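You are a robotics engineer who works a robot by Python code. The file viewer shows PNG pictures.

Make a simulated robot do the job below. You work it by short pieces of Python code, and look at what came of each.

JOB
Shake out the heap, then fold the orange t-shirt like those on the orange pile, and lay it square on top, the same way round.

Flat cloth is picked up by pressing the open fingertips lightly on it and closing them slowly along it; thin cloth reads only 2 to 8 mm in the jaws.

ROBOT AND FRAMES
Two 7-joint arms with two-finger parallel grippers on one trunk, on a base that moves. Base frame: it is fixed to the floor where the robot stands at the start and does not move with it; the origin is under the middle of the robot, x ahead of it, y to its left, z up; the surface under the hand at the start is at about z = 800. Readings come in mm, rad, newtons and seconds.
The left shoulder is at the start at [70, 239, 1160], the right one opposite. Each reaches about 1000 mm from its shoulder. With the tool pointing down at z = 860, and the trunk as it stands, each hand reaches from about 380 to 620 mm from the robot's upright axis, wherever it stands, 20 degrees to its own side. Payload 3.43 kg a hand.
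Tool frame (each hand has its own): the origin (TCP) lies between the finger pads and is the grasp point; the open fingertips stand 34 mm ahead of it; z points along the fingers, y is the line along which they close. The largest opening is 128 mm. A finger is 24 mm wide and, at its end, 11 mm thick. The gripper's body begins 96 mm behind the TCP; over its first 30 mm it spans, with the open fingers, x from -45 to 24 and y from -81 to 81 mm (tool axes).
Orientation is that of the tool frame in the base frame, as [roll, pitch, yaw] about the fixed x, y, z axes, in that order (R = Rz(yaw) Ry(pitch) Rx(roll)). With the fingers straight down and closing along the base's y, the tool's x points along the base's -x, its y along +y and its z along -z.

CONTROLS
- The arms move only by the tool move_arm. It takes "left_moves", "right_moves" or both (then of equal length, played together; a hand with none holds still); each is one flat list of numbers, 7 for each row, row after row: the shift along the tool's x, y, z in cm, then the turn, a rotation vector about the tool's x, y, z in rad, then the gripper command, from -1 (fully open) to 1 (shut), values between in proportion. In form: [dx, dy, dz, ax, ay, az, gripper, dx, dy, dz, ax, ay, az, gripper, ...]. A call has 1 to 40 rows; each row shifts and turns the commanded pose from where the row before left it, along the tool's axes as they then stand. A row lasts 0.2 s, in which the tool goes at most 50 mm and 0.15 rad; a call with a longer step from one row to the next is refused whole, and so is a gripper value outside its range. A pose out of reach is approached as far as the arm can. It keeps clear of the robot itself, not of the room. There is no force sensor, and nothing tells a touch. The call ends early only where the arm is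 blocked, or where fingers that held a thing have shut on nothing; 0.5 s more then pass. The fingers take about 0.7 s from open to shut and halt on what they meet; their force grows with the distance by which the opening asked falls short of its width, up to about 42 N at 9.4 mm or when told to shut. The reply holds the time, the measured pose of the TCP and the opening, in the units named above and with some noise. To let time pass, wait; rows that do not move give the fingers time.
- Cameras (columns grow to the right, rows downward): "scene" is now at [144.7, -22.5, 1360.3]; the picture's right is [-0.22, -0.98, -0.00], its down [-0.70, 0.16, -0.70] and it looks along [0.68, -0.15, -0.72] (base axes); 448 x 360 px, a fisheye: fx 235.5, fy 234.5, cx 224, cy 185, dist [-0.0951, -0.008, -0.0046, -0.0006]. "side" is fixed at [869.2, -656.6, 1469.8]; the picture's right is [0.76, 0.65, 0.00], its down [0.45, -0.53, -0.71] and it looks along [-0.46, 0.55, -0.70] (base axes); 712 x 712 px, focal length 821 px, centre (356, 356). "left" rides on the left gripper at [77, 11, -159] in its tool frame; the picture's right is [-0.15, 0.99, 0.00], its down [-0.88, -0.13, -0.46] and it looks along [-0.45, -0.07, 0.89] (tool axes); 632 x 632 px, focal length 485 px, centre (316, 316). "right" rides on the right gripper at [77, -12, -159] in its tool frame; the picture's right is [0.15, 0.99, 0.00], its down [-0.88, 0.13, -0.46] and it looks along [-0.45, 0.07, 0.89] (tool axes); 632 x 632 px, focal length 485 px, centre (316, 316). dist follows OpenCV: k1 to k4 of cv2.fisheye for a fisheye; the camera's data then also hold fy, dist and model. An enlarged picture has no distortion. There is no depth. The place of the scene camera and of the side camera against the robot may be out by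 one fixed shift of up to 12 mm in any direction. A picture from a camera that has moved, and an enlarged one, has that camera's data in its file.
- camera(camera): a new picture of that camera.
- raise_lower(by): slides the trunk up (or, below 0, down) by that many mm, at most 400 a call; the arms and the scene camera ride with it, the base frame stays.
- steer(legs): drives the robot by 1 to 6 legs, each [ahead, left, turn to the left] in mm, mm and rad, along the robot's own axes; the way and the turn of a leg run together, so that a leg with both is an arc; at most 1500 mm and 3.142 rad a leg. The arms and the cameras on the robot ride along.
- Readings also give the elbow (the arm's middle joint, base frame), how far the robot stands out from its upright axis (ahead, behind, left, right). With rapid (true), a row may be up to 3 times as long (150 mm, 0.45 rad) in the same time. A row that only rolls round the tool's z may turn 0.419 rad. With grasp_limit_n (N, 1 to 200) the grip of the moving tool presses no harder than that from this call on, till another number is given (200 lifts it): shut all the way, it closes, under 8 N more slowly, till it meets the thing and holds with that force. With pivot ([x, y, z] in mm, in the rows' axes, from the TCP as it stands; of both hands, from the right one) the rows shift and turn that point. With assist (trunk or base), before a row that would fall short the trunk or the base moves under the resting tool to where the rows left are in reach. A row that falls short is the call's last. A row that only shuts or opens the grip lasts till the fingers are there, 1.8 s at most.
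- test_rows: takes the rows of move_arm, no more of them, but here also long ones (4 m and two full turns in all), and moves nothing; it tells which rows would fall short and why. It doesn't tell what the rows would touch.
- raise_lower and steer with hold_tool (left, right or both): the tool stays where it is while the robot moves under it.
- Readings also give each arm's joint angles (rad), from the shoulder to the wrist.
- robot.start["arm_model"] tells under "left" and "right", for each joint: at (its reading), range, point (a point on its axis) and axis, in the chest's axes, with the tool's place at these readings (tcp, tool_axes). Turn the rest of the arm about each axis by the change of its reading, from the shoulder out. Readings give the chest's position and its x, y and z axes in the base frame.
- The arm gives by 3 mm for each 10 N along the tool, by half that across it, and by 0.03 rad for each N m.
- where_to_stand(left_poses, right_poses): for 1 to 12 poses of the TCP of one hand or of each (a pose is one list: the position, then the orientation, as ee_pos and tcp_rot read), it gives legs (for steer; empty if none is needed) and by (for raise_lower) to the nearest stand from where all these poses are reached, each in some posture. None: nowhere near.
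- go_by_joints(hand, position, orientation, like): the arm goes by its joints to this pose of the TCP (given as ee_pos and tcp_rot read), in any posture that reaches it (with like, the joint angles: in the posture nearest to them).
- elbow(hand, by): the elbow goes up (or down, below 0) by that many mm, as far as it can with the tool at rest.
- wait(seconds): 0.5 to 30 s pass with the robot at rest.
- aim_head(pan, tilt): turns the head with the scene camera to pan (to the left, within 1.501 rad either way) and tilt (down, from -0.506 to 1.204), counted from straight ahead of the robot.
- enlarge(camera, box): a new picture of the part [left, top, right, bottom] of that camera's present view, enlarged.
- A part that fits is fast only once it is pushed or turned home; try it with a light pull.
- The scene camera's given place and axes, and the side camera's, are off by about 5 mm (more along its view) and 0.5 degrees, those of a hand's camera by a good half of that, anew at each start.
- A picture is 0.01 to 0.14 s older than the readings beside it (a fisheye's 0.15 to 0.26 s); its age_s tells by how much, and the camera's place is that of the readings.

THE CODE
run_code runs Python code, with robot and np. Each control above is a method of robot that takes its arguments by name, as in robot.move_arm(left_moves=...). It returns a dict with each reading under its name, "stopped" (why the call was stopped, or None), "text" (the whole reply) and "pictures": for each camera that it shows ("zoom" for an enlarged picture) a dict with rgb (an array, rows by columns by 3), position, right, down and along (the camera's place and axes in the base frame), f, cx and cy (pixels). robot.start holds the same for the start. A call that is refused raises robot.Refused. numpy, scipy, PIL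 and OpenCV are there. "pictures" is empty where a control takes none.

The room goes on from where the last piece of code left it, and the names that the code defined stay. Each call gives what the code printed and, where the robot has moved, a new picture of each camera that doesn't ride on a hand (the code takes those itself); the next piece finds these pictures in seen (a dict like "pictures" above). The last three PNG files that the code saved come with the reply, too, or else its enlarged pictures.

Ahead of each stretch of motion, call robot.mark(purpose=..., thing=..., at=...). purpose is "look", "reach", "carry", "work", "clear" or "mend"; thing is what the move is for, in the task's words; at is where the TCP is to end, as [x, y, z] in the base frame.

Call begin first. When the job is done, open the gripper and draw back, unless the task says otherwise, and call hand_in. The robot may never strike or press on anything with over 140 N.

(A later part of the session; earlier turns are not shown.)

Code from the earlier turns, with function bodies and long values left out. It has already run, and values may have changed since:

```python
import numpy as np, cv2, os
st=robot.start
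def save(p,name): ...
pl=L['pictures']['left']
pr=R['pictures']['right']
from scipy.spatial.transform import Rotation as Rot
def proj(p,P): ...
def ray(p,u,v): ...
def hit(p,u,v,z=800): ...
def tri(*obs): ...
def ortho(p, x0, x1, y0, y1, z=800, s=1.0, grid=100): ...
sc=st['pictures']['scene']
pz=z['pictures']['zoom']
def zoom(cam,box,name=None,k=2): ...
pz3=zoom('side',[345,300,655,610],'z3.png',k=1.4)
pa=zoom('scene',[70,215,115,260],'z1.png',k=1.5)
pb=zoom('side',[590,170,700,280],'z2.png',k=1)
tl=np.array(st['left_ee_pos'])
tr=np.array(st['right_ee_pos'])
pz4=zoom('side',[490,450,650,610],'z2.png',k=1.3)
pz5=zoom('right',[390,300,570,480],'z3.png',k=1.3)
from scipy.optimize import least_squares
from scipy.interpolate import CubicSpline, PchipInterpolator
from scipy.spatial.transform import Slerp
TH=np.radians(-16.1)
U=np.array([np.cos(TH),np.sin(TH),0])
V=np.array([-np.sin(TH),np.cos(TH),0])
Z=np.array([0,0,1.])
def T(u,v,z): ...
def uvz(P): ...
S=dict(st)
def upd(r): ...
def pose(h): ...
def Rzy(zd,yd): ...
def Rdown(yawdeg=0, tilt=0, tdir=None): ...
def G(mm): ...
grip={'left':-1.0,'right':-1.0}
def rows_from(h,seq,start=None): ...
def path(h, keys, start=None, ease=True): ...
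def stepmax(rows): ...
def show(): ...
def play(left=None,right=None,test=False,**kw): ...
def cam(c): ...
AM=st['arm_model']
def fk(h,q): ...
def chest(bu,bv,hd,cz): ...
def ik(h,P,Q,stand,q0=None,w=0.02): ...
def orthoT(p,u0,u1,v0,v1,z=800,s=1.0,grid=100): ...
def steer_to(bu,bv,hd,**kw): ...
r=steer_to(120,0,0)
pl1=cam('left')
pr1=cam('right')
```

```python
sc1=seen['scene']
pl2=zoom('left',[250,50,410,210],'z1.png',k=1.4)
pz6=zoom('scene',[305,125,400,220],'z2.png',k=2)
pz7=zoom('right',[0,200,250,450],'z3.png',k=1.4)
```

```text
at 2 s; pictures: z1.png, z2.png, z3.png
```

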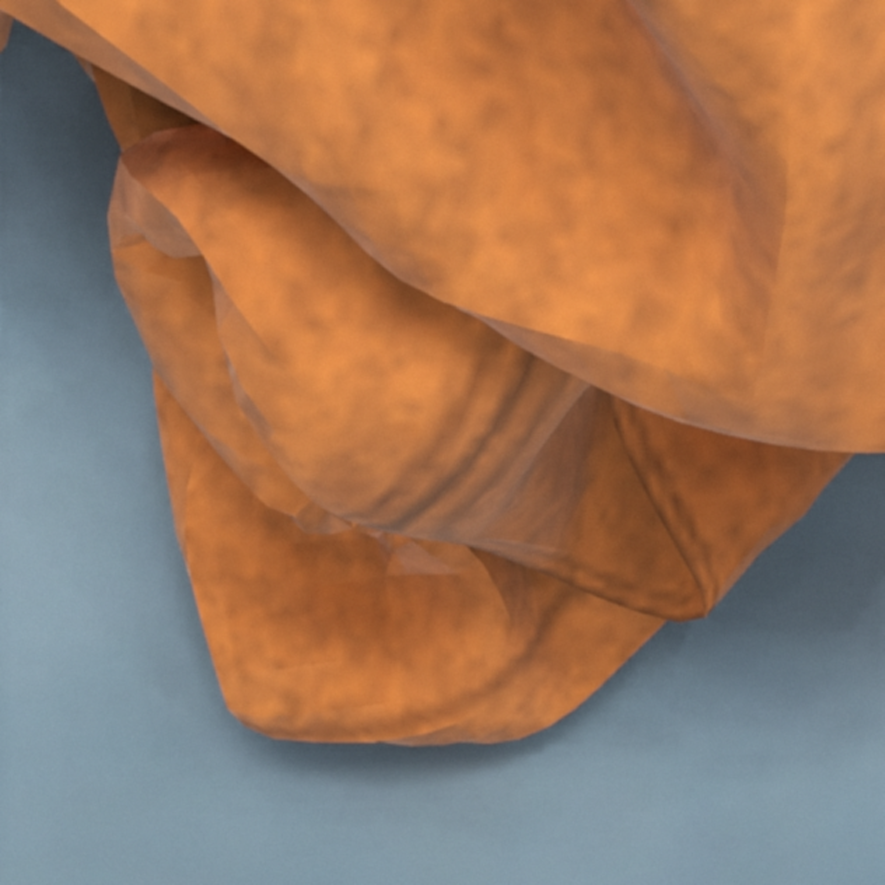

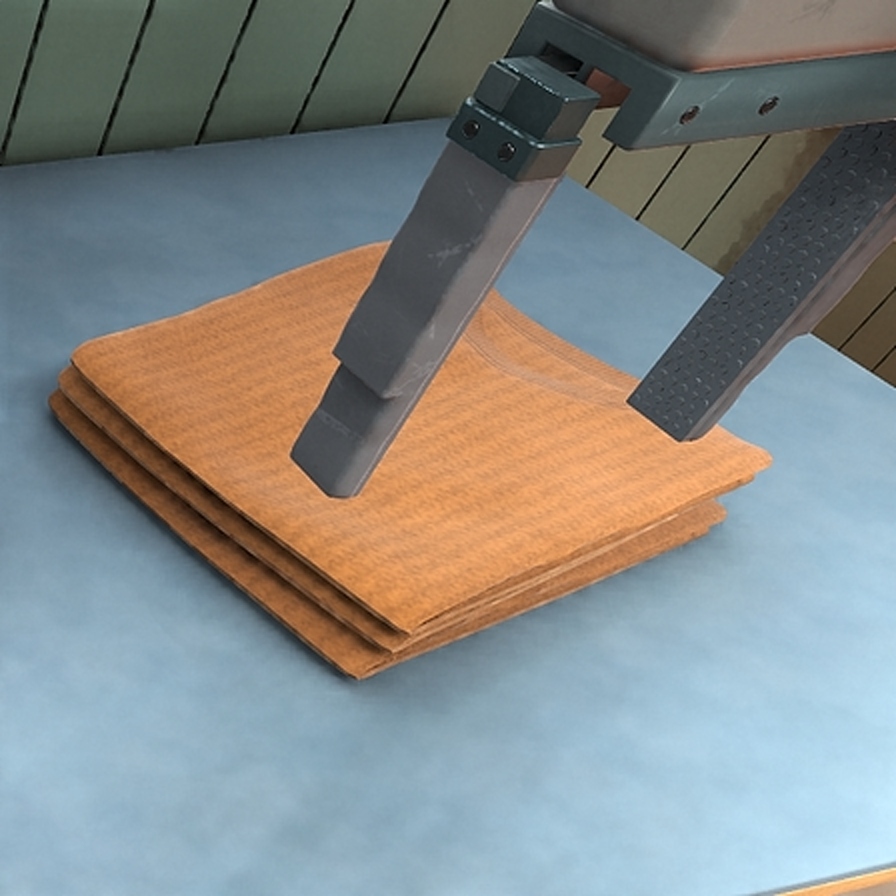

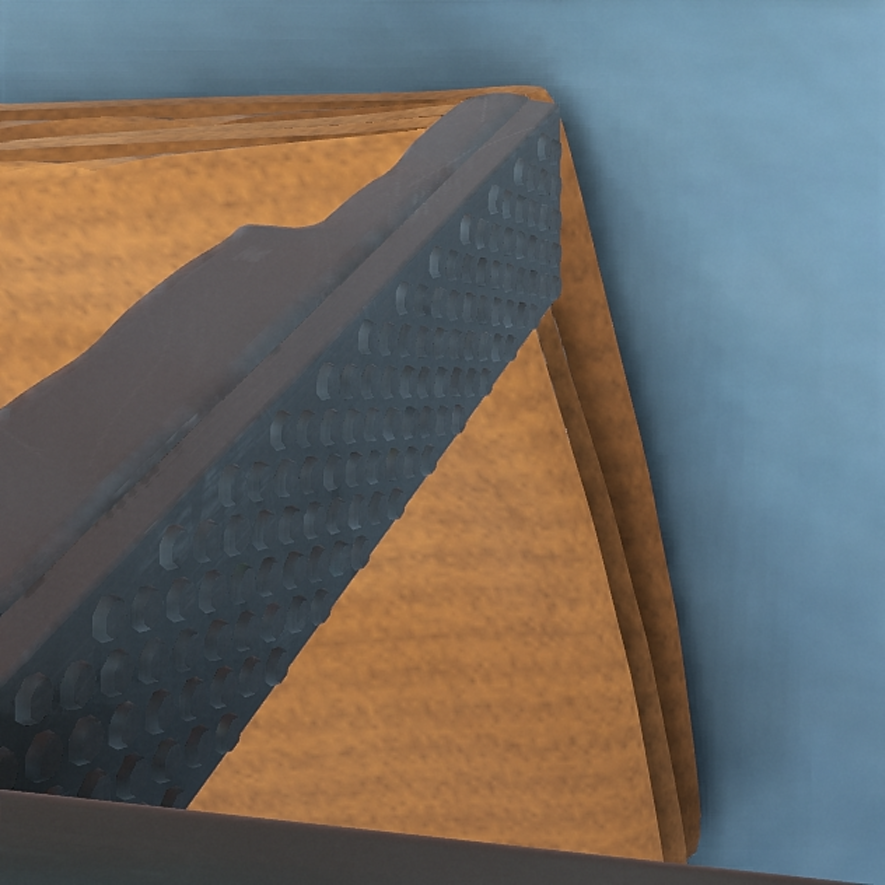

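```python
def pt(*obs):
    X,e=tri(*obs);print('xyz',X.round(0),'uvz',uvz(X).round(0),np.round(e,1));return X
print('heap corner');c1=pt((pz4,677/1.3,510/1.3),(pl2,707/1.4,615/1.4))
print('loop corner');pt((pz4,370/1.3,788/1.3),(pl2,240/1.4,720/1.4))
print('stitch end');pt((pz4,380/1.3,455/1.3),(pl2,365/1.4,525/1.4))
print('other corner');pt((pz3,345/1.4,708/1.4),(pz5,120/1.3,540/1.3))
print('pile top NL');pt((pz,308/2,582/2),(pz6,412/2,635/2))
print('pile top NR');pt((pz,701/2,517/2),(pz6,772/2,461/2))
print('pile bot NL');pt((pz,255/2,613/2),(pz6,357/2,680/2),(pz7,550/1.4,90/1.4))
print('pile bot FL');pt((pz6,50/2,400/2),(pz7,698/1.4,850/1.4))
save(orthoT(pz6,550,1100,-1000,-450,z=845,s=1.6,grid=50),'o1.png')
save(orthoT(pz,550,1100,-1000,-450,z=845,s=1.6,grid=50),'o2.png')
```

```text
heap corner
xyz [ 767. -184.  816.] uvz [788.  36. 816.] [5.4 5.4]
loop corner
xyz [ 754. -255.  811.] uvz [795. -36. 811.] [5.5 5.5]
stitch end
xyz [ 732. -225.  844.] uvz [765. -13. 844.] [5.2 5.2]
other corner
xyz [ 653. -266.  824.] uvz [702. -74. 824.] [2.8 2.8]
pile top NL
xyz [ 416. -715.  841.] uvz [ 598. -572.  841.] [0.9 0.9]
pile top NR
xyz [  401. -1033.   847.] uvz [ 672. -881.  847.] [0.5 0.5]
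pile bot NL
xyz [ 422. -710.  798.] uvz [ 602. -565.  798.] [0.9 0.2 1.1]
pile bot FL
xyz [ 692. -732.  802.] uvz [ 868. -511.  802.] [0.9 0.9]
at 2 s; pictures: o1.png, o2.png
```

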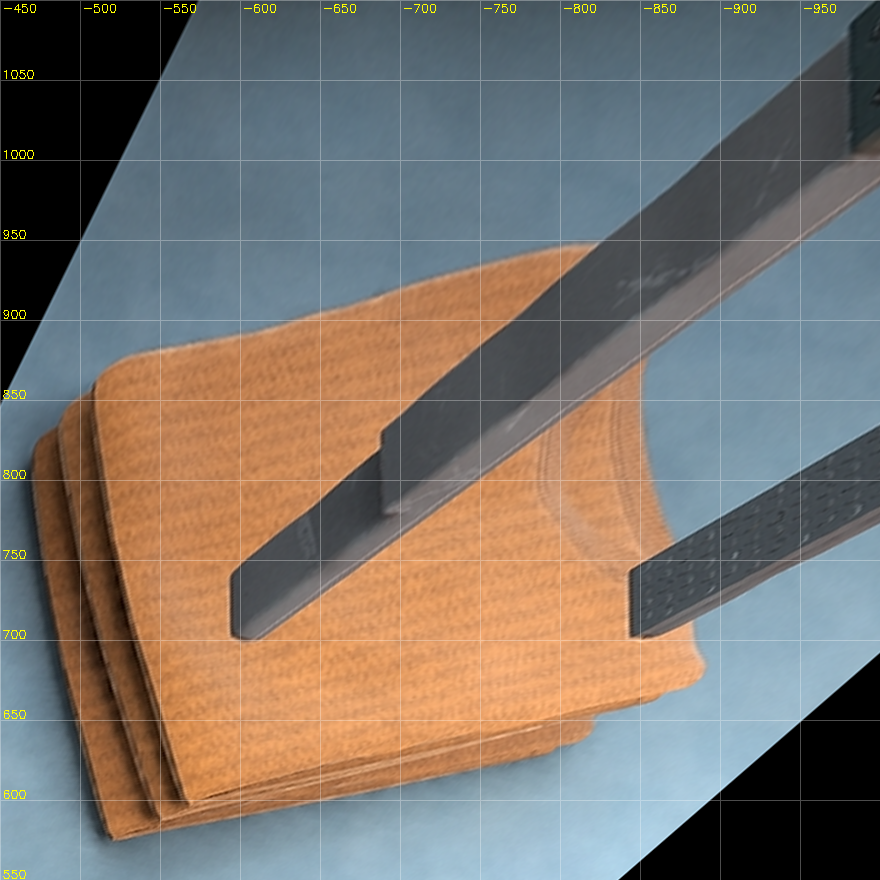

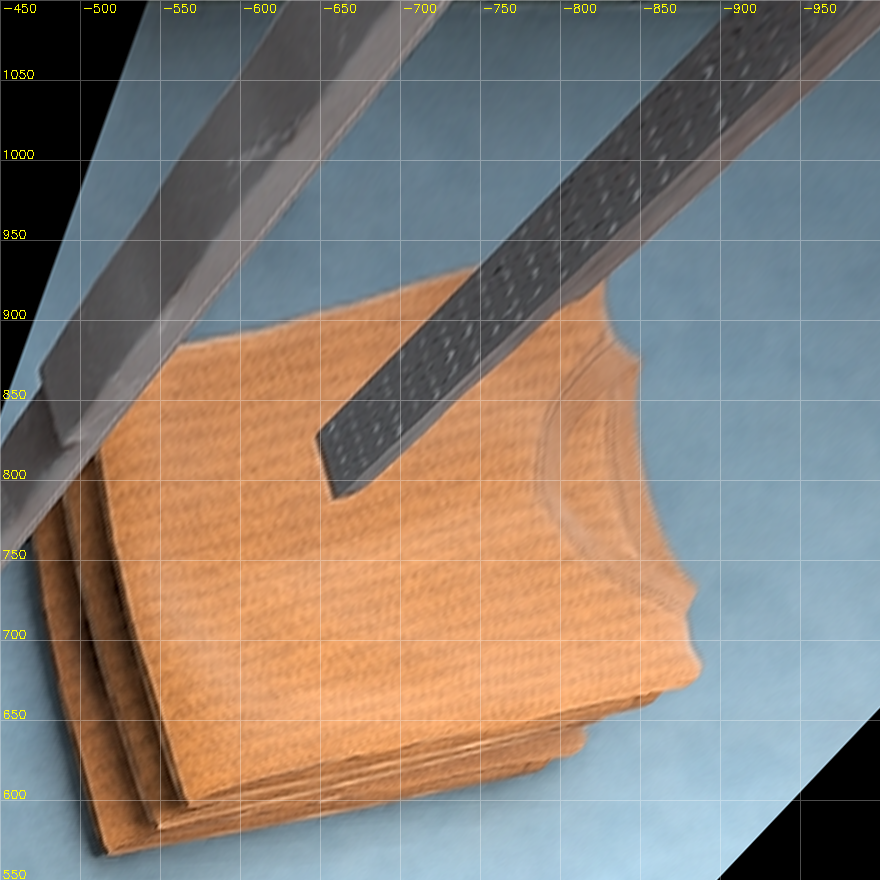

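```python
robot.mark(purpose='reach',thing='heap (orange t-shirt)',at=[float(x) for x in T(781,29,840)])
Rg=Rdown(0,12,-U)
seq=path('left',[(7,T(793,29,905),Rg,G(48))])
play(left=seq,test=True)
play(left=seq);show()
pl3=cam('left');save(pl3,'l.png')
pz8=zoom('side',[480,420,680,620],'z1.png',k=1.2)
```

```text
{'left_moves': (np.float64(32.0), np.float64(0.03))}
every row is in reach
left err [-0.2  0.1  0.6] 0.004
left uvz [792.7  29.1 905.6] z [-0.21  0.   -0.98] y [ 0.  1. -0.] open 48.0 elbow [ 614.  284. 1135.] q [ 1.51  0.17 -1.51  1.13 -1.48  1.71 -2.19]
right uvz [ 517.2 -418.5 1106.4] z [-0.  0. -1.] y [-0.01  1.    0.  ] open 128.0 elbow [ 278. -647. 1264.] q [ 2.62  1.32 -2.18  2.21 -1.14  1.77 -2.28]
base uv [124.  -0.] head 0.6 chest z 1159.3 t 4.6 stopped None
at 5 s; pictures: scene, side, l.png, z1.png
```

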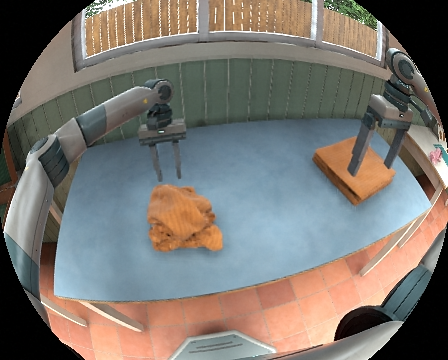

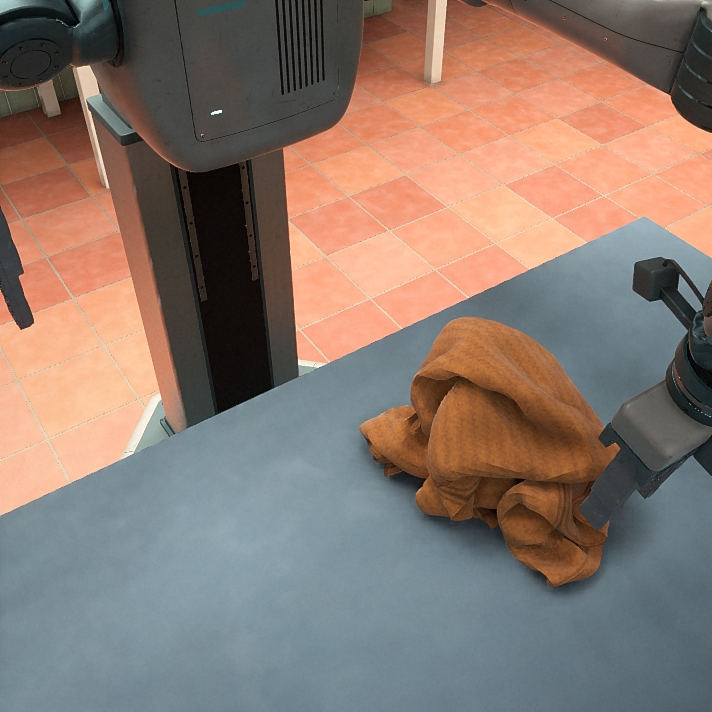

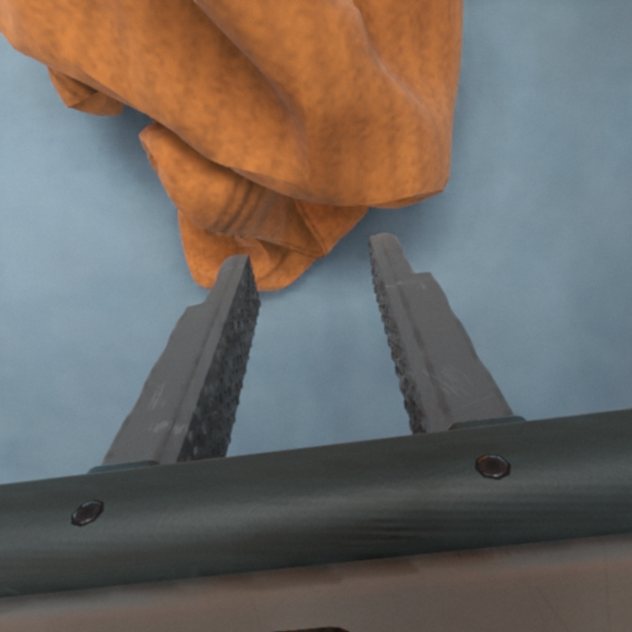

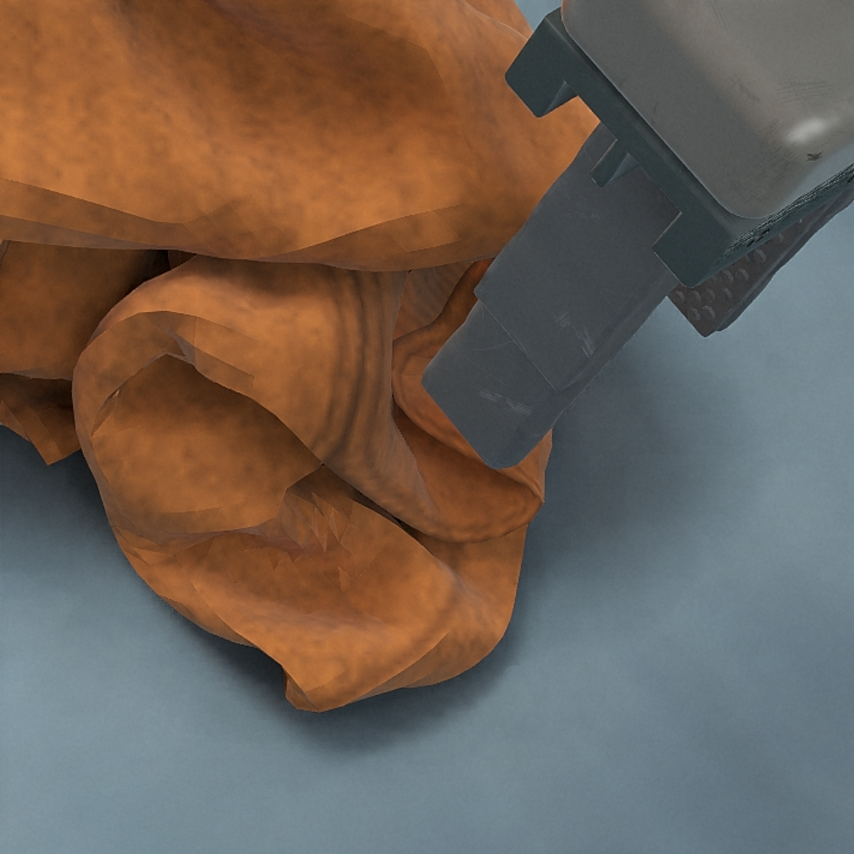

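```python
c1=pt((pl3,326,254),(pl2,707/1.4,615/1.4))
pt((pl3,212,232),(pl2,365/1.4,525/1.4))
pt((pl3,200,287),(pl2,240/1.4,720/1.4))
pt((pl3,445,185),(pl1,462,120))
for z in (815,825,840): print(uvz(hit(pl3,326,254,z)).round(0),uvz(hit(pl3,296,203,z)).round(0),uvz(hit(pl3,367,208,z)).round(0))
pl4=zoom('left',[170,150,410,390],'z1.png',k=1.4)
```

```text
xyz [ 764. -187.  807.] uvz [786.  33. 807.] [0. 0.]
xyz [ 727. -227.  850.] uvz [761. -17. 850.] [1.1 1.1]
xyz [ 750. -258.  810.] uvz [792. -40. 810.] [1.3 1.3]
xyz [ 752. -124.  856.] uvz [757.  90. 856.] [0. 0.]
[785.  33. 815.] [756.  21. 815.] [764.  58. 815.]
[784.  33. 825.] [756.  22. 825.] [764.  57. 825.]
[782.  34. 840.] [755.  23. 840.] [763.  56. 840.]
at 5 s; pictures: z1.png
```

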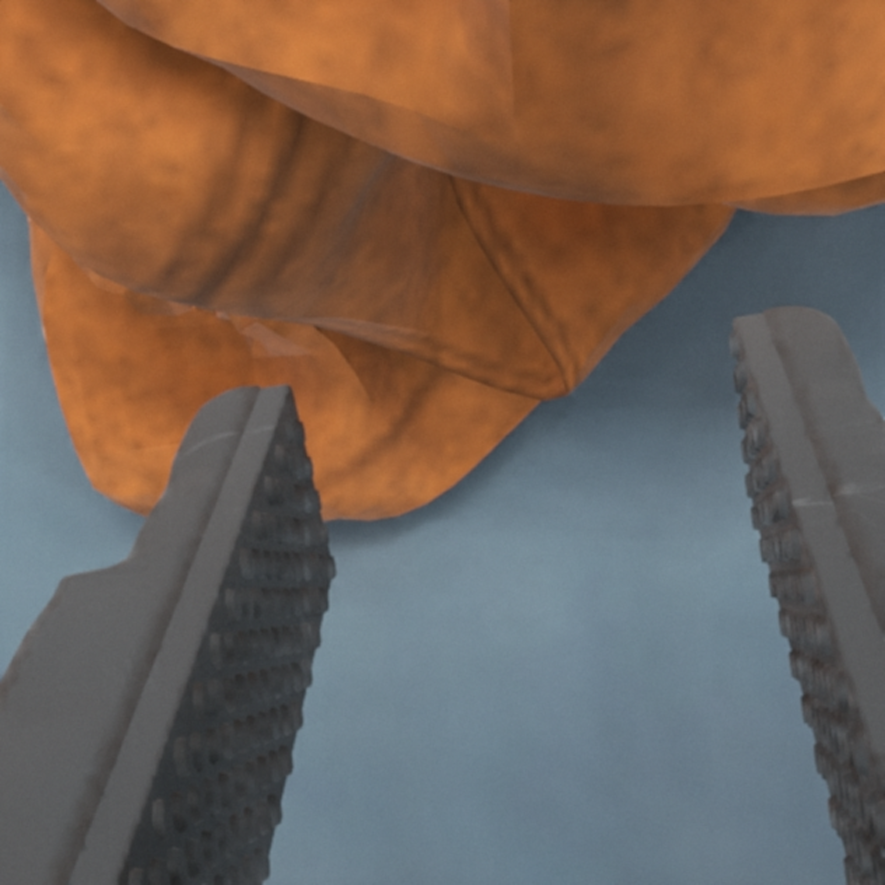

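```python
seq=path('left',[(5,T(781,31,838.5),Rg,G(48))])
p_=seq[-1][0]
seq+=[(p_,Rg,G(w)) for w in (38,28,18,8)]+[(p_,Rg,1.0)]*2
play(left=seq);show()
pl5=cam('left');save(pl5,'l.png')
```

```text
left err [-0.3  0.8  0.9] 0.006
left uvz [780.5  31.7 839.4] z [-0.21  0.   -0.98] y [-0.01  1.    0.  ] open 6.2 elbow [ 610.  293. 1098.] q [ 1.42  0.19 -1.55  1.17 -1.53  1.62 -2.16]
right uvz [ 517.  -418.5 1106.5] z [-0.  0. -1.] y [-0.01  1.    0.  ] open 128.0 elbow [ 278. -647. 1264.] q [ 2.62  1.32 -2.18  2.21 -1.14  1.77 -2.28]
base uv [124.  -0.] head 0.6 chest z 1159.4 t 7.5 stopped None
at 8 s; pictures: scene, side, l.png
```

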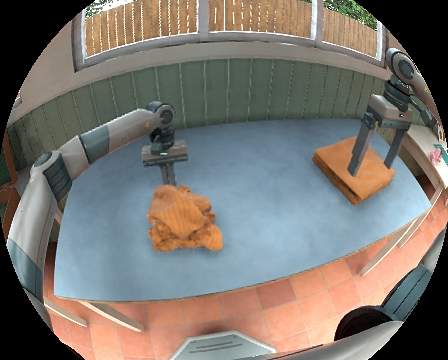

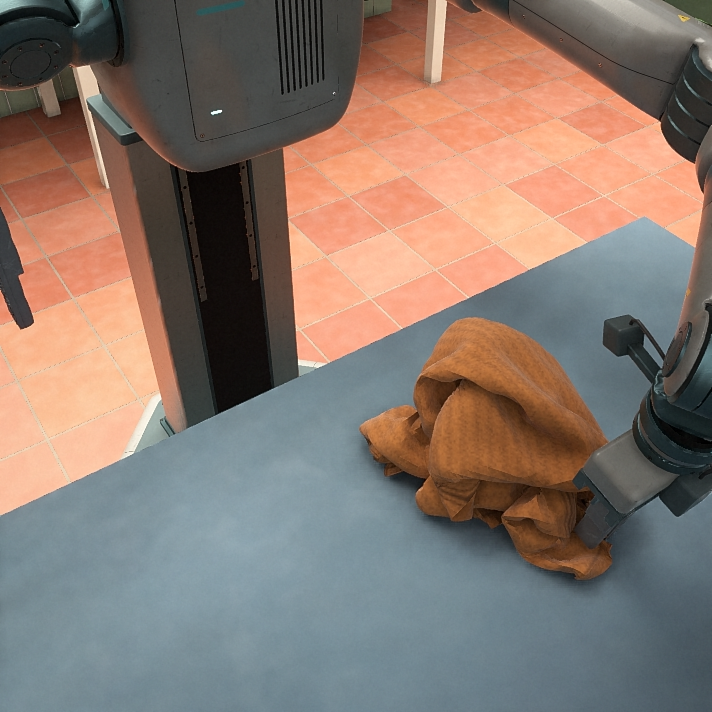

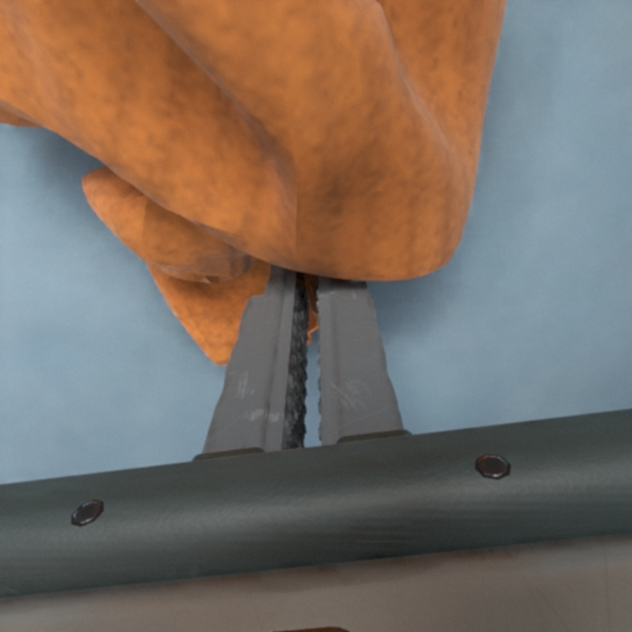

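```python
robot.mark(purpose='work',thing='shake out the heap',at=[float(x) for x in T(730,30,1590)])
Rh=Rdown(-15,40,U*np.cos(np.radians(15))-V*np.sin(np.radians(15)))
seq=path('left',[(4,T(785,30,920),Rg,1),(12,T(730,30,1310),Rh,1)])
play(left=seq,test=True)
play(left=seq);show()
```

```text
{'left_moves': (np.float64(40.4), np.float64(0.079))}
every row is in reach
left err [ 0.8 -0.1 -0.1] 0.003
left uvz [ 730.8   30.1 1309.9] z [ 0.62 -0.17 -0.77] y [0.26 0.97 0.  ] open 6.2 elbow [ 543.  380. 1357.] q [ 2.05  0.39 -1.25  1.77 -1.67  1.67 -2.02]
right uvz [ 517.5 -418.5 1106.3] z [-0.  0. -1.] y [-0.01  1.    0.  ] open 128.0 elbow [ 278. -647. 1264.] q [ 2.62  1.32 -2.18  2.21 -1.14  1.77 -2.29]
base uv [124.  -0.] head 0.6 chest z 1159.7 t 11.5 stopped None
at 12 s; pictures: scene, side
```

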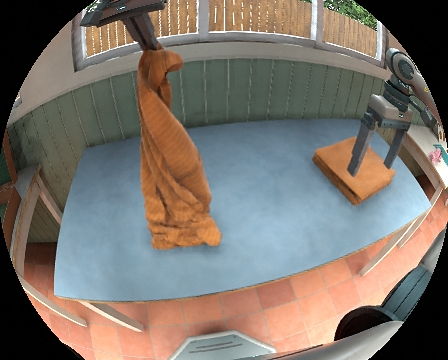

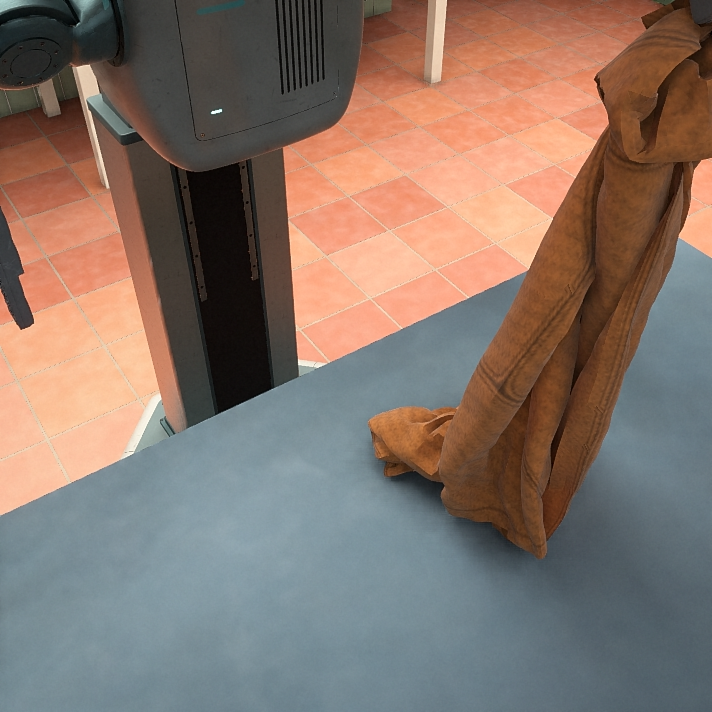

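```python
pz9=zoom('side',[360,0,712,570],'z2.png',k=1.4)
r=upd(robot.raise_lower(by=280));show()
pz10=zoom('scene',[100,20,290,250],'z1.png',k=2)
```

```text
left uvz [ 731.9   29.2 1588.4] z [ 0.62 -0.17 -0.77] y [0.26 0.97 0.  ] open 6.2 elbow [ 543.  379. 1636.] q [ 2.05  0.39 -1.25  1.76 -1.67  1.67 -2.02]
right uvz [ 517.6 -418.7 1385.8] z [-0.  0. -1.] y [-0.01  1.    0.  ] open 128.0 elbow [ 278. -647. 1543.] q [ 2.62  1.32 -2.17  2.21 -1.14  1.77 -2.28]
base uv [124.  -0.] head 0.6 chest z 1438.5 t 16.4 stopped None
at 17 s; pictures: scene, side, z2.png, z1.png
```

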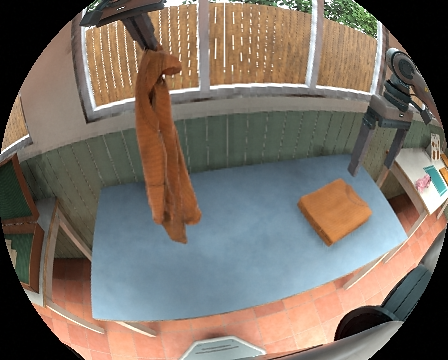

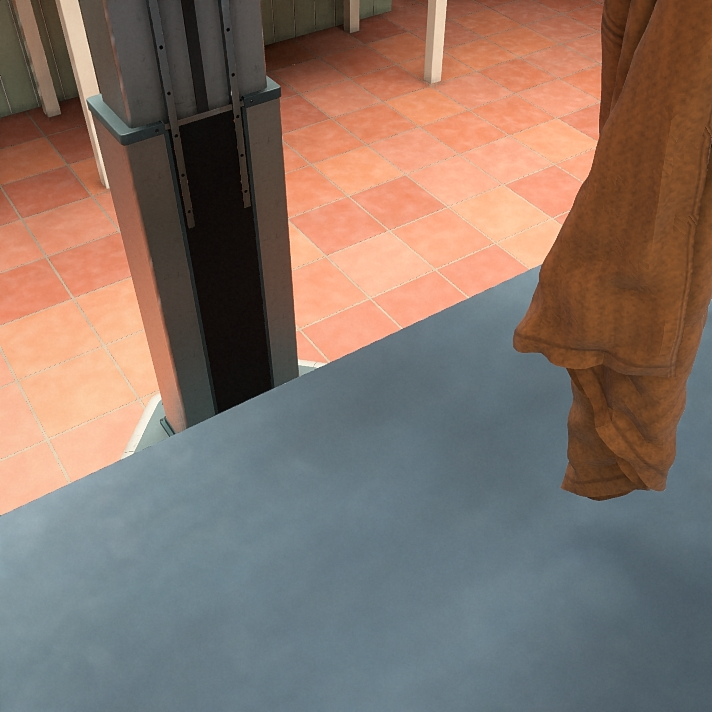

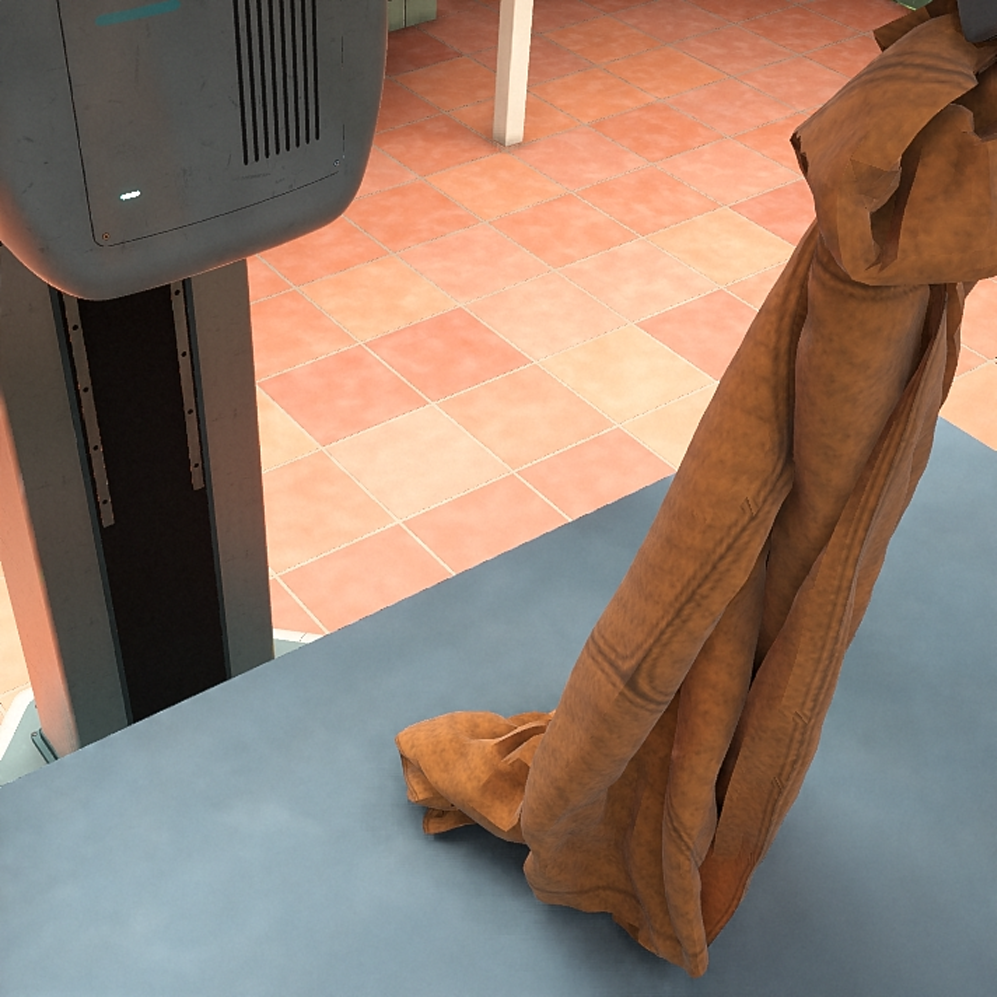

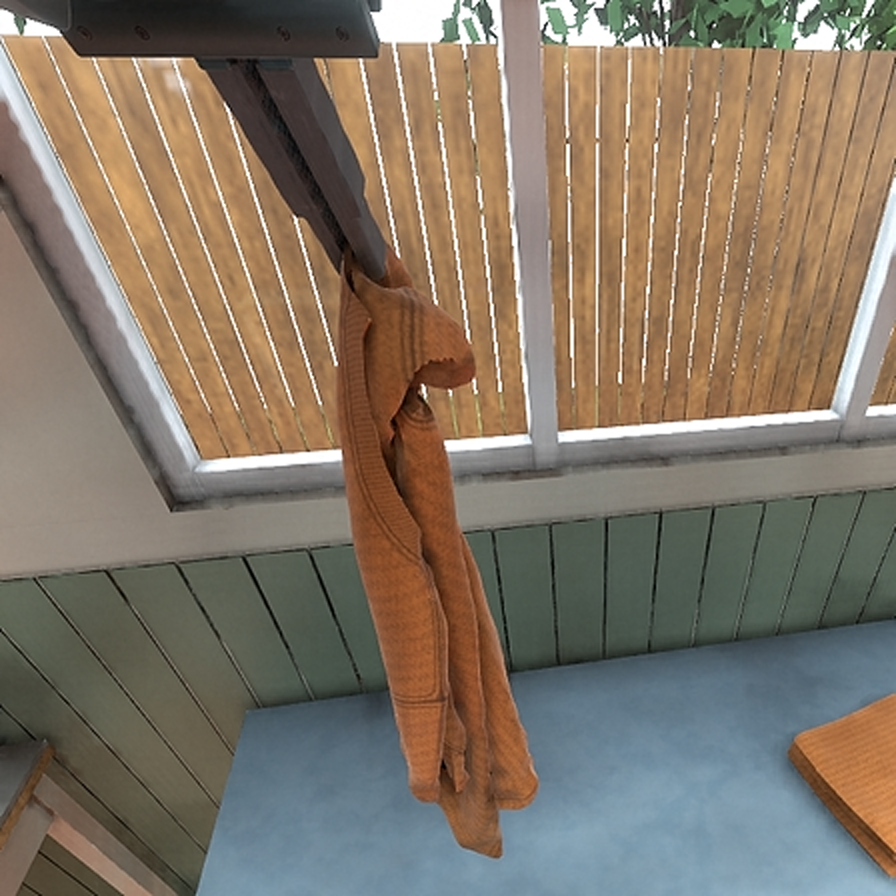

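```python
sc2=seen['scene'];sd2=seen['side']
pz11=zoom('scene',[120,35,200,125],'z1.png',k=2)
pz12=zoom('scene',[125,110,215,245],'z2.png',k=2)
pl6=cam('left');save(pl6,'l.png')
```

```text
at 18 s; pictures: z1.png, z2.png, l.png
```

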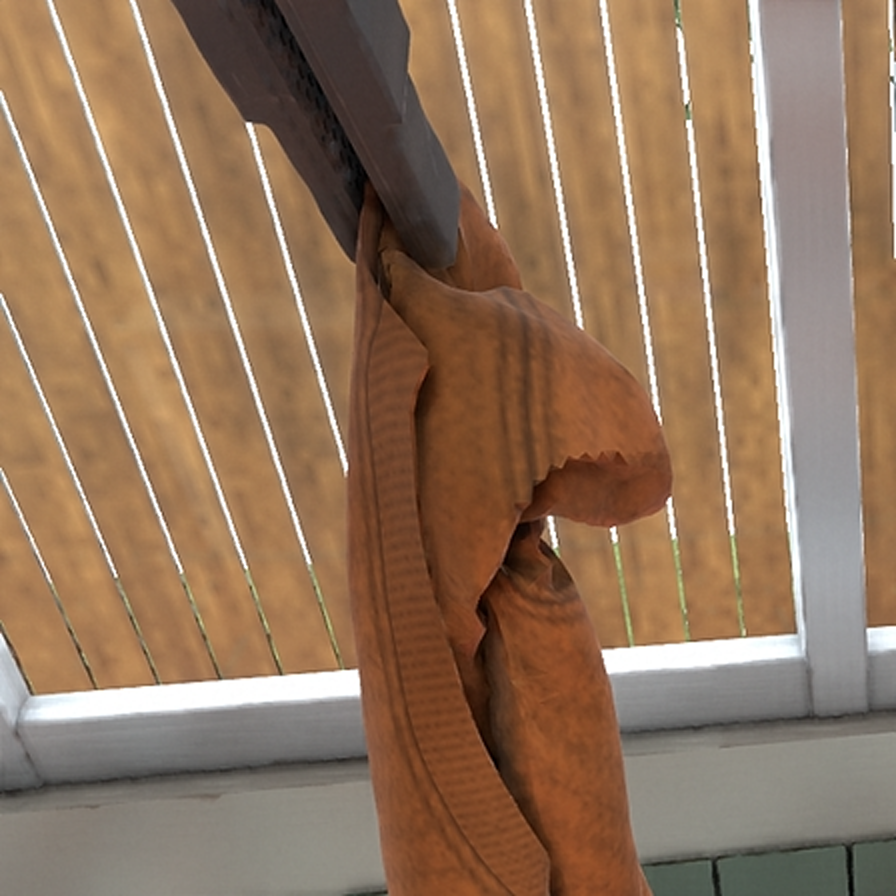

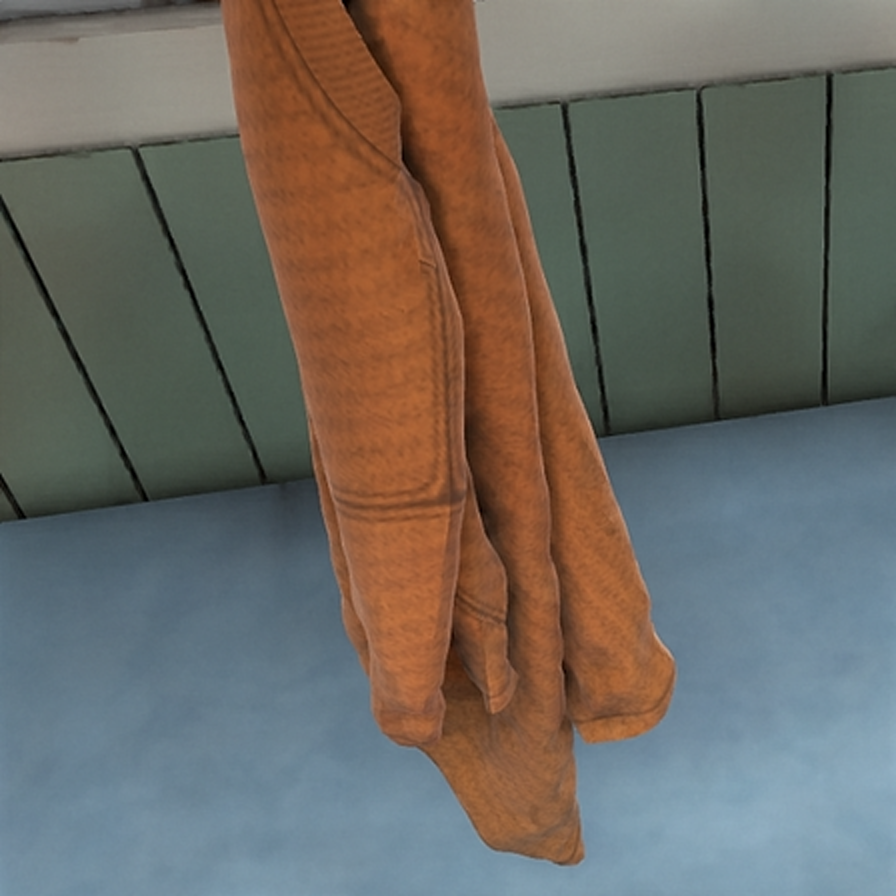

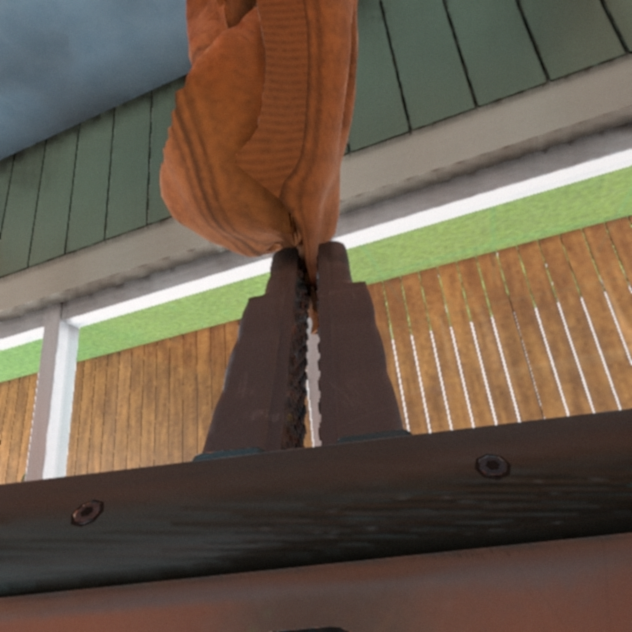

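```python
def hitu(p,a,b,u):
    d=ray(p,a,b);return p['position']+d*(u-p['position']@U)/(d@U)
for u in(690,720,750):
    print(u,[uvz(hitu(pz12,a/2,b/2,u)).round(0) for a,b in[(400,165),(462,330),(462,497),(335,500),(420,745),(580,862),(610,740)]])
print('hem corners');pt((pz12,580/2,862/2),(sd2,563,487));pt((pz12,610/2,740/2),(sd2,516,347))
def dirT(yawdeg,pitchdeg=0):
    a,b=np.radians([yawdeg,pitchdeg]);return np.cos(b)*(np.cos(a)*U+np.sin(a)*V)+np.sin(b)*Z
def Rside(yaw,pitch=0,camup=False):
    z=dirT(yaw,pitch);y=dirT(yaw+90)
    return Rzy(z,-y if camup else y)
stand=(124,0,0.6,1438)
for yaw in(45,60,75,90):
    for cu in(False,True):
        print(yaw,cu,ik('right',T(700,0,1280),Rside(yaw,0,cu),stand))
```

```text
690 [array([ 690.,   30., 1388.]), array([ 690.,   22., 1316.]), array([ 690.,   37., 1229.]), array([ 690.,   87., 1238.]), array([ 690.,   87., 1062.]), array([690.,  23., 924.]), array([ 690.,   -6., 1039.])]
720 [array([ 720.,   33., 1370.]), array([ 720.,   25., 1293.]), array([ 720.,   41., 1200.]), array([ 720.,   94., 1210.]), array([ 720.,   95., 1021.]), array([720.,  26., 873.]), array([720.,  -5., 996.])]
750 [array([ 750.,   37., 1352.]), array([ 750.,   28., 1270.]), array([ 750.,   45., 1171.]), array([ 750.,  102., 1181.]), array([750., 102., 981.]), array([750.,  29., 823.]), array([750.,  -4., 954.])]
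hem corners
xyz [ 717. -177.  843.] uvz [738.  29. 843.] [0.5 0.5]
xyz [ 667. -206. 1019.] uvz [ 698.  -13. 1019.] [9.1 9.1]
45 False (array([ 0.42777391,  0.45154499, -0.64966691,  2.29639485, -2.81234   ,
        0.71440864, -2.77150833]), np.float64(0.0), np.float64(0.0), array([ 382., -404., 1092.]))
45 True (array([ 1.21020501,  0.75042459, -1.66785811,  2.29624566, -0.49762877,
       -0.80300059, -1.46262589]), np.float64(0.0), np.float64(0.0), array([ 508., -502., 1319.]))
60 False (array([ 0.75520938,  0.73755883, -1.01463472,  2.17187165, -2.63905143,
        0.30720573, -2.60460997]), np.float64(0.0), np.float64(0.0), array([ 439., -502., 1208.]))
60 True (array([ 1.18366288,  0.82507589, -1.57573552,  2.17165904, -0.63311158,
       -0.33857346, -1.30022247]), np.float64(0.0), np.float64(0.0), array([ 487., -526., 1322.]))
75 False (array([ 1.41788699,  0.8106663 , -1.83204098,  2.00120991, -2.02442947,
       -0.29518448, -2.95197   ]), np.float64(0.0), np.float64(0.0), array([ 508., -522., 1384.]))
75 True (array([ 1.08650073,  0.81912429, -1.38398863,  2.0009928 , -0.21321417,
        0.14539928, -1.72312348]), np.float64(0.0), np.float64(0.0), array([ 478., -525., 1299.]))
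90 False (array([ 1.67122026,  0.67418411, -2.18163583,  1.7980699 , -2.35883499,
       -0.69658132, -2.52578597]), np.float64(0.0), np.float64(0.0), array([ 546., -479., 1457.]))
90 True (array([ 1.3377639 ,  0.76893196, -1.67856442,  1.79780287,  0.16029146,
        0.54104413, -2.0121255 ]), np.float64(0.0), np.float64(0.0), array([ 516., -508., 1361.]))
at 18 s; pictures: none, as the robot has not moved
```

```python
robot.mark(purpose='reach',thing='shoulder of the orange t-shirt',at=[float(x) for x in T(712,25,1250)])
Rs=Rside(75,0,True)
seq=path('right',[(17,T(712,30,1255)-150*dirT(75),Rs,G(50))])
r=play(right=seq,test=True)
if 'every row is in reach' in r['text']:
    play(right=seq);show()
    pr2=cam('right');save(pr2,'r.png')
    pz13=zoom('scene',[125,110,215,245],'z2.png',k=2)
```

```text
{'right_moves': (np.float64(27.9), np.float64(0.133))}
every row is in reach
right err [-0.8  0.4  1.2] 0.005
left uvz [ 731.2   29.6 1589.3] z [ 0.62 -0.17 -0.77] y [0.26 0.97 0.  ] open 6.2 elbow [ 543.  379. 1637.] q [ 2.05  0.39 -1.25  1.77 -1.67  1.67 -2.02]
right uvz [ 672.3 -114.8 1256.2] z [0.26 0.97 0.  ] y [ 0.97 -0.26  0.  ] open 49.9 elbow [ 411. -599. 1356.] q [ 1.21  1.08 -1.64  2.04  0.38  0.39 -2.33]
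base uv [124.  -0.] head 0.6 chest z 1439.3 t 22.4 stopped None
at 22 s; pictures: scene, side, r.png, z2.png
```

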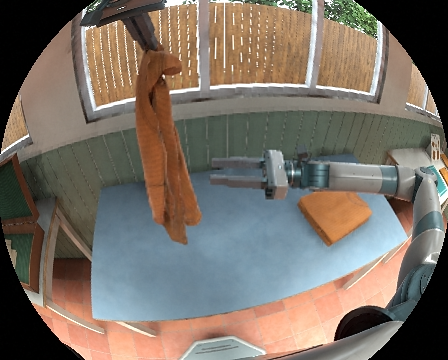

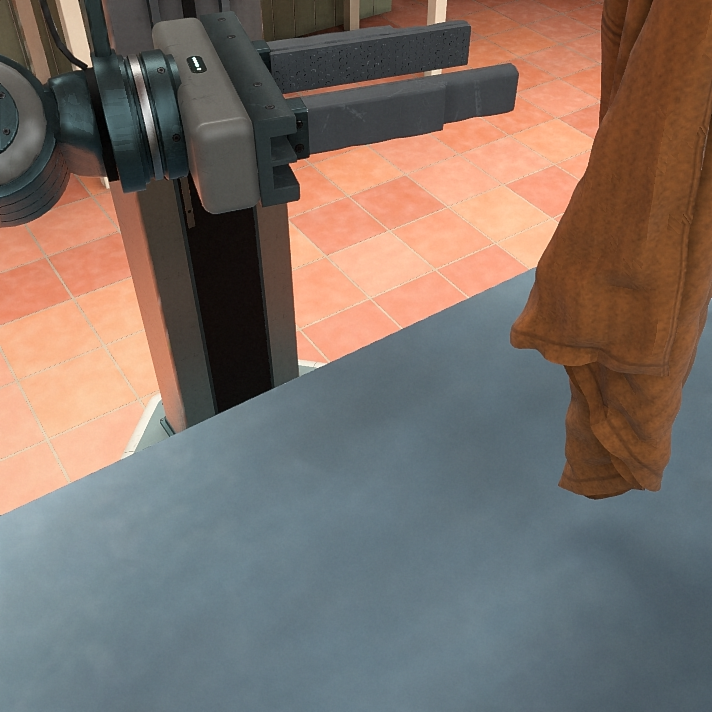

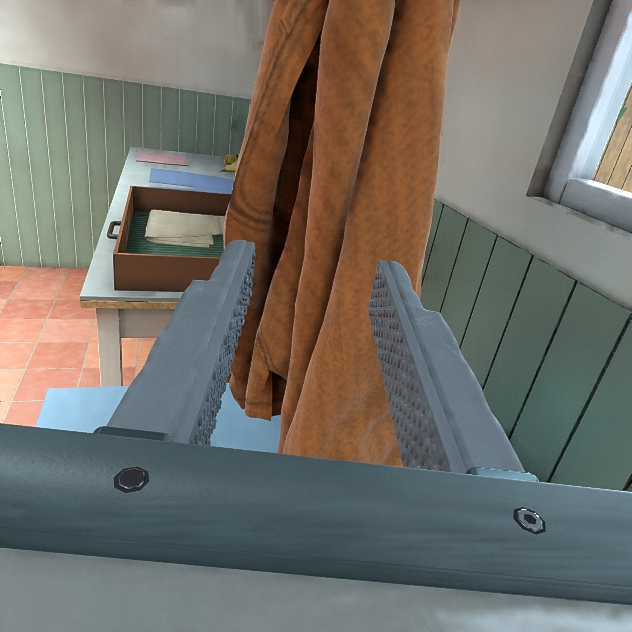

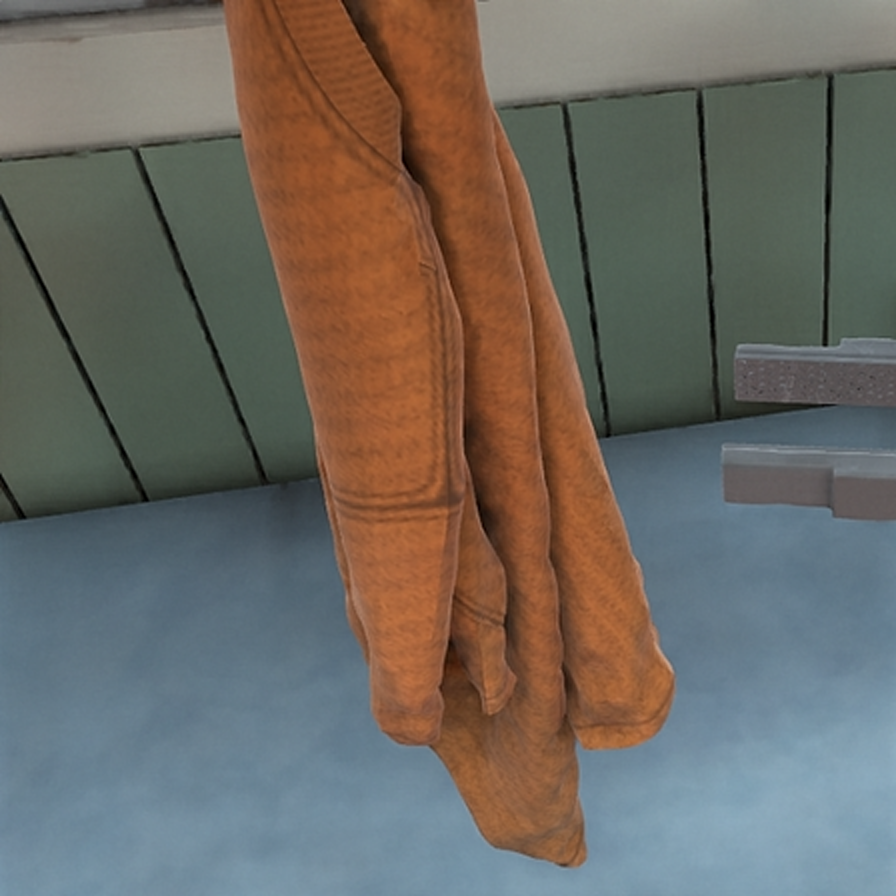

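```python
pr3=zoom('right',[170,10,420,260],'z1.png',k=1.5)
sp=pt((pr2,240,210),(pz13,452/2,500/2))
for a,b in[(445,430),(440,330),(425,260),(402,170)]:
    d=ray(pz13,a/2,b/2)
    print((a,b),[(u,proj(pr3,hitu(pz13,a/2,b/2,u)).round(0)*1.5,uvz(hitu(pz13,a/2,b/2,u)).round(0)[1:]) for u in(690,700,710,720)])
```

```text
xyz [ 651. -148. 1248.] uvz [ 667.   38. 1248.] [2.6 2.6]
(445, 430) [(690, array([429., 642.]), array([  37., 1268.])), (700, array([478.5, 697.5]), array([  38., 1260.])), (710, array([525., 750.]), array([  40., 1251.])), (720, array([570., 801.]), array([  41., 1242.]))]
(440, 330) [(690, array([477., 321.]), array([  30., 1318.])), (700, array([532.5, 384. ]), array([  31., 1310.])), (710, array([583.5, 442.5]), array([  32., 1303.])), (720, array([633. , 499.5]), array([  33., 1295.]))]
(425, 260) [(690, array([507. ,  79.5]), array([  29., 1350.])), (700, array([564., 147.]), array([  30., 1343.])), (710, array([619.5, 210. ]), array([  31., 1336.])), (720, array([672., 270.]), array([  33., 1329.]))]
(402, 170) [(690, array([ 544.5, -238.5]), array([  30., 1387.])), (700, array([ 606., -165.]), array([  31., 1381.])), (710, array([663. , -97.5]), array([  32., 1375.])), (720, array([718.5, -33. ]), array([  33., 1369.]))]
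at 22 s; pictures: z1.png
```

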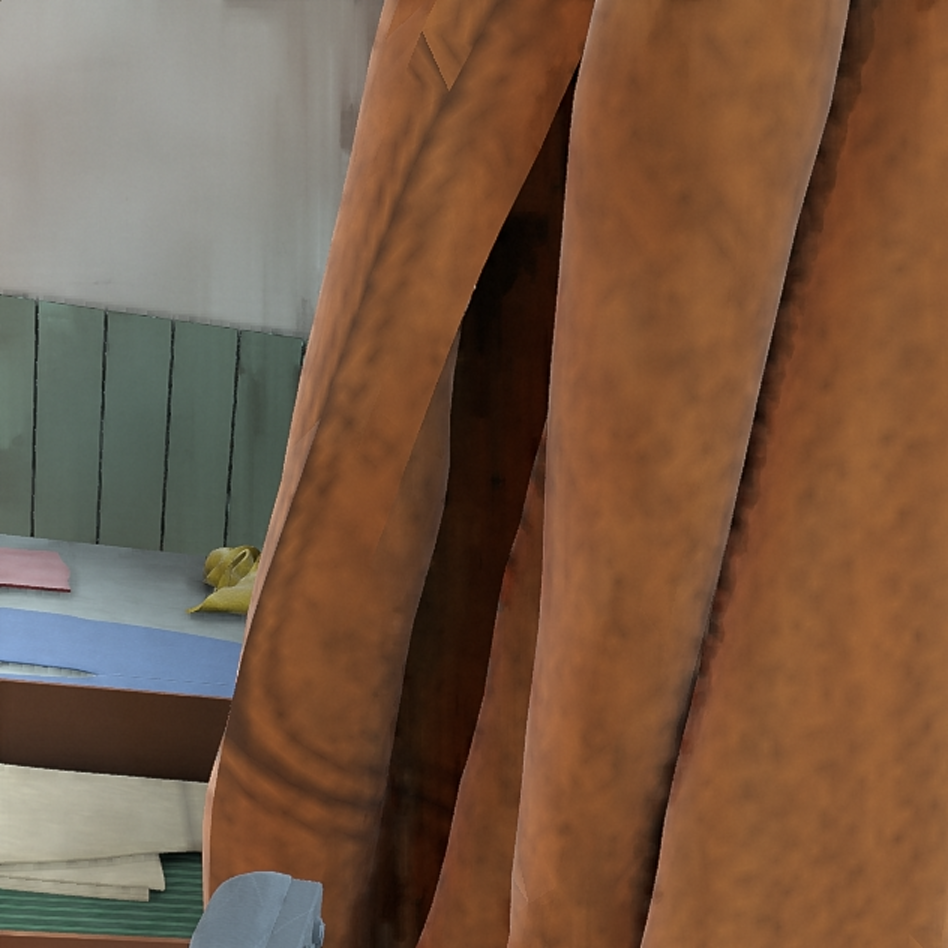

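```python
Rs=Rside(72,0,True)
Pg=T(676,28,1288)
robot.mark(purpose='reach',thing='shoulder of the orange t-shirt',at=[float(x) for x in Pg])
seq=path('right',[(4,Pg-65*dirT(72),Rs,G(44)),(4,Pg,Rs,G(44))])
play(right=seq);show()
pr4=cam('right');save(pr4,'r.png')
pz14=zoom('scene',[125,110,215,200],'z2.png',k=2)
```

```text
right err [0.4 1.3 0.3] 0.006
left uvz [ 731.3   30.6 1589.3] z [ 0.62 -0.17 -0.77] y [0.26 0.97 0.  ] open 6.2 elbow [ 543.  379. 1637.] q [ 2.05  0.39 -1.25  1.77 -1.67  1.67 -2.02]
right uvz [ 676.1   29.3 1288.3] z [ 0.31  0.95 -0.  ] y [ 0.95 -0.31 -0.  ] open 44.0 elbow [ 483. -513. 1280.] q [ 1.04  0.78 -1.34  2.14  0.4  -0.1  -2.37]
base uv [124.  -0.] head 0.6 chest z 1439.3 t 24.4 stopped None
at 26 s; pictures: scene, side, r.png, z2.png
```

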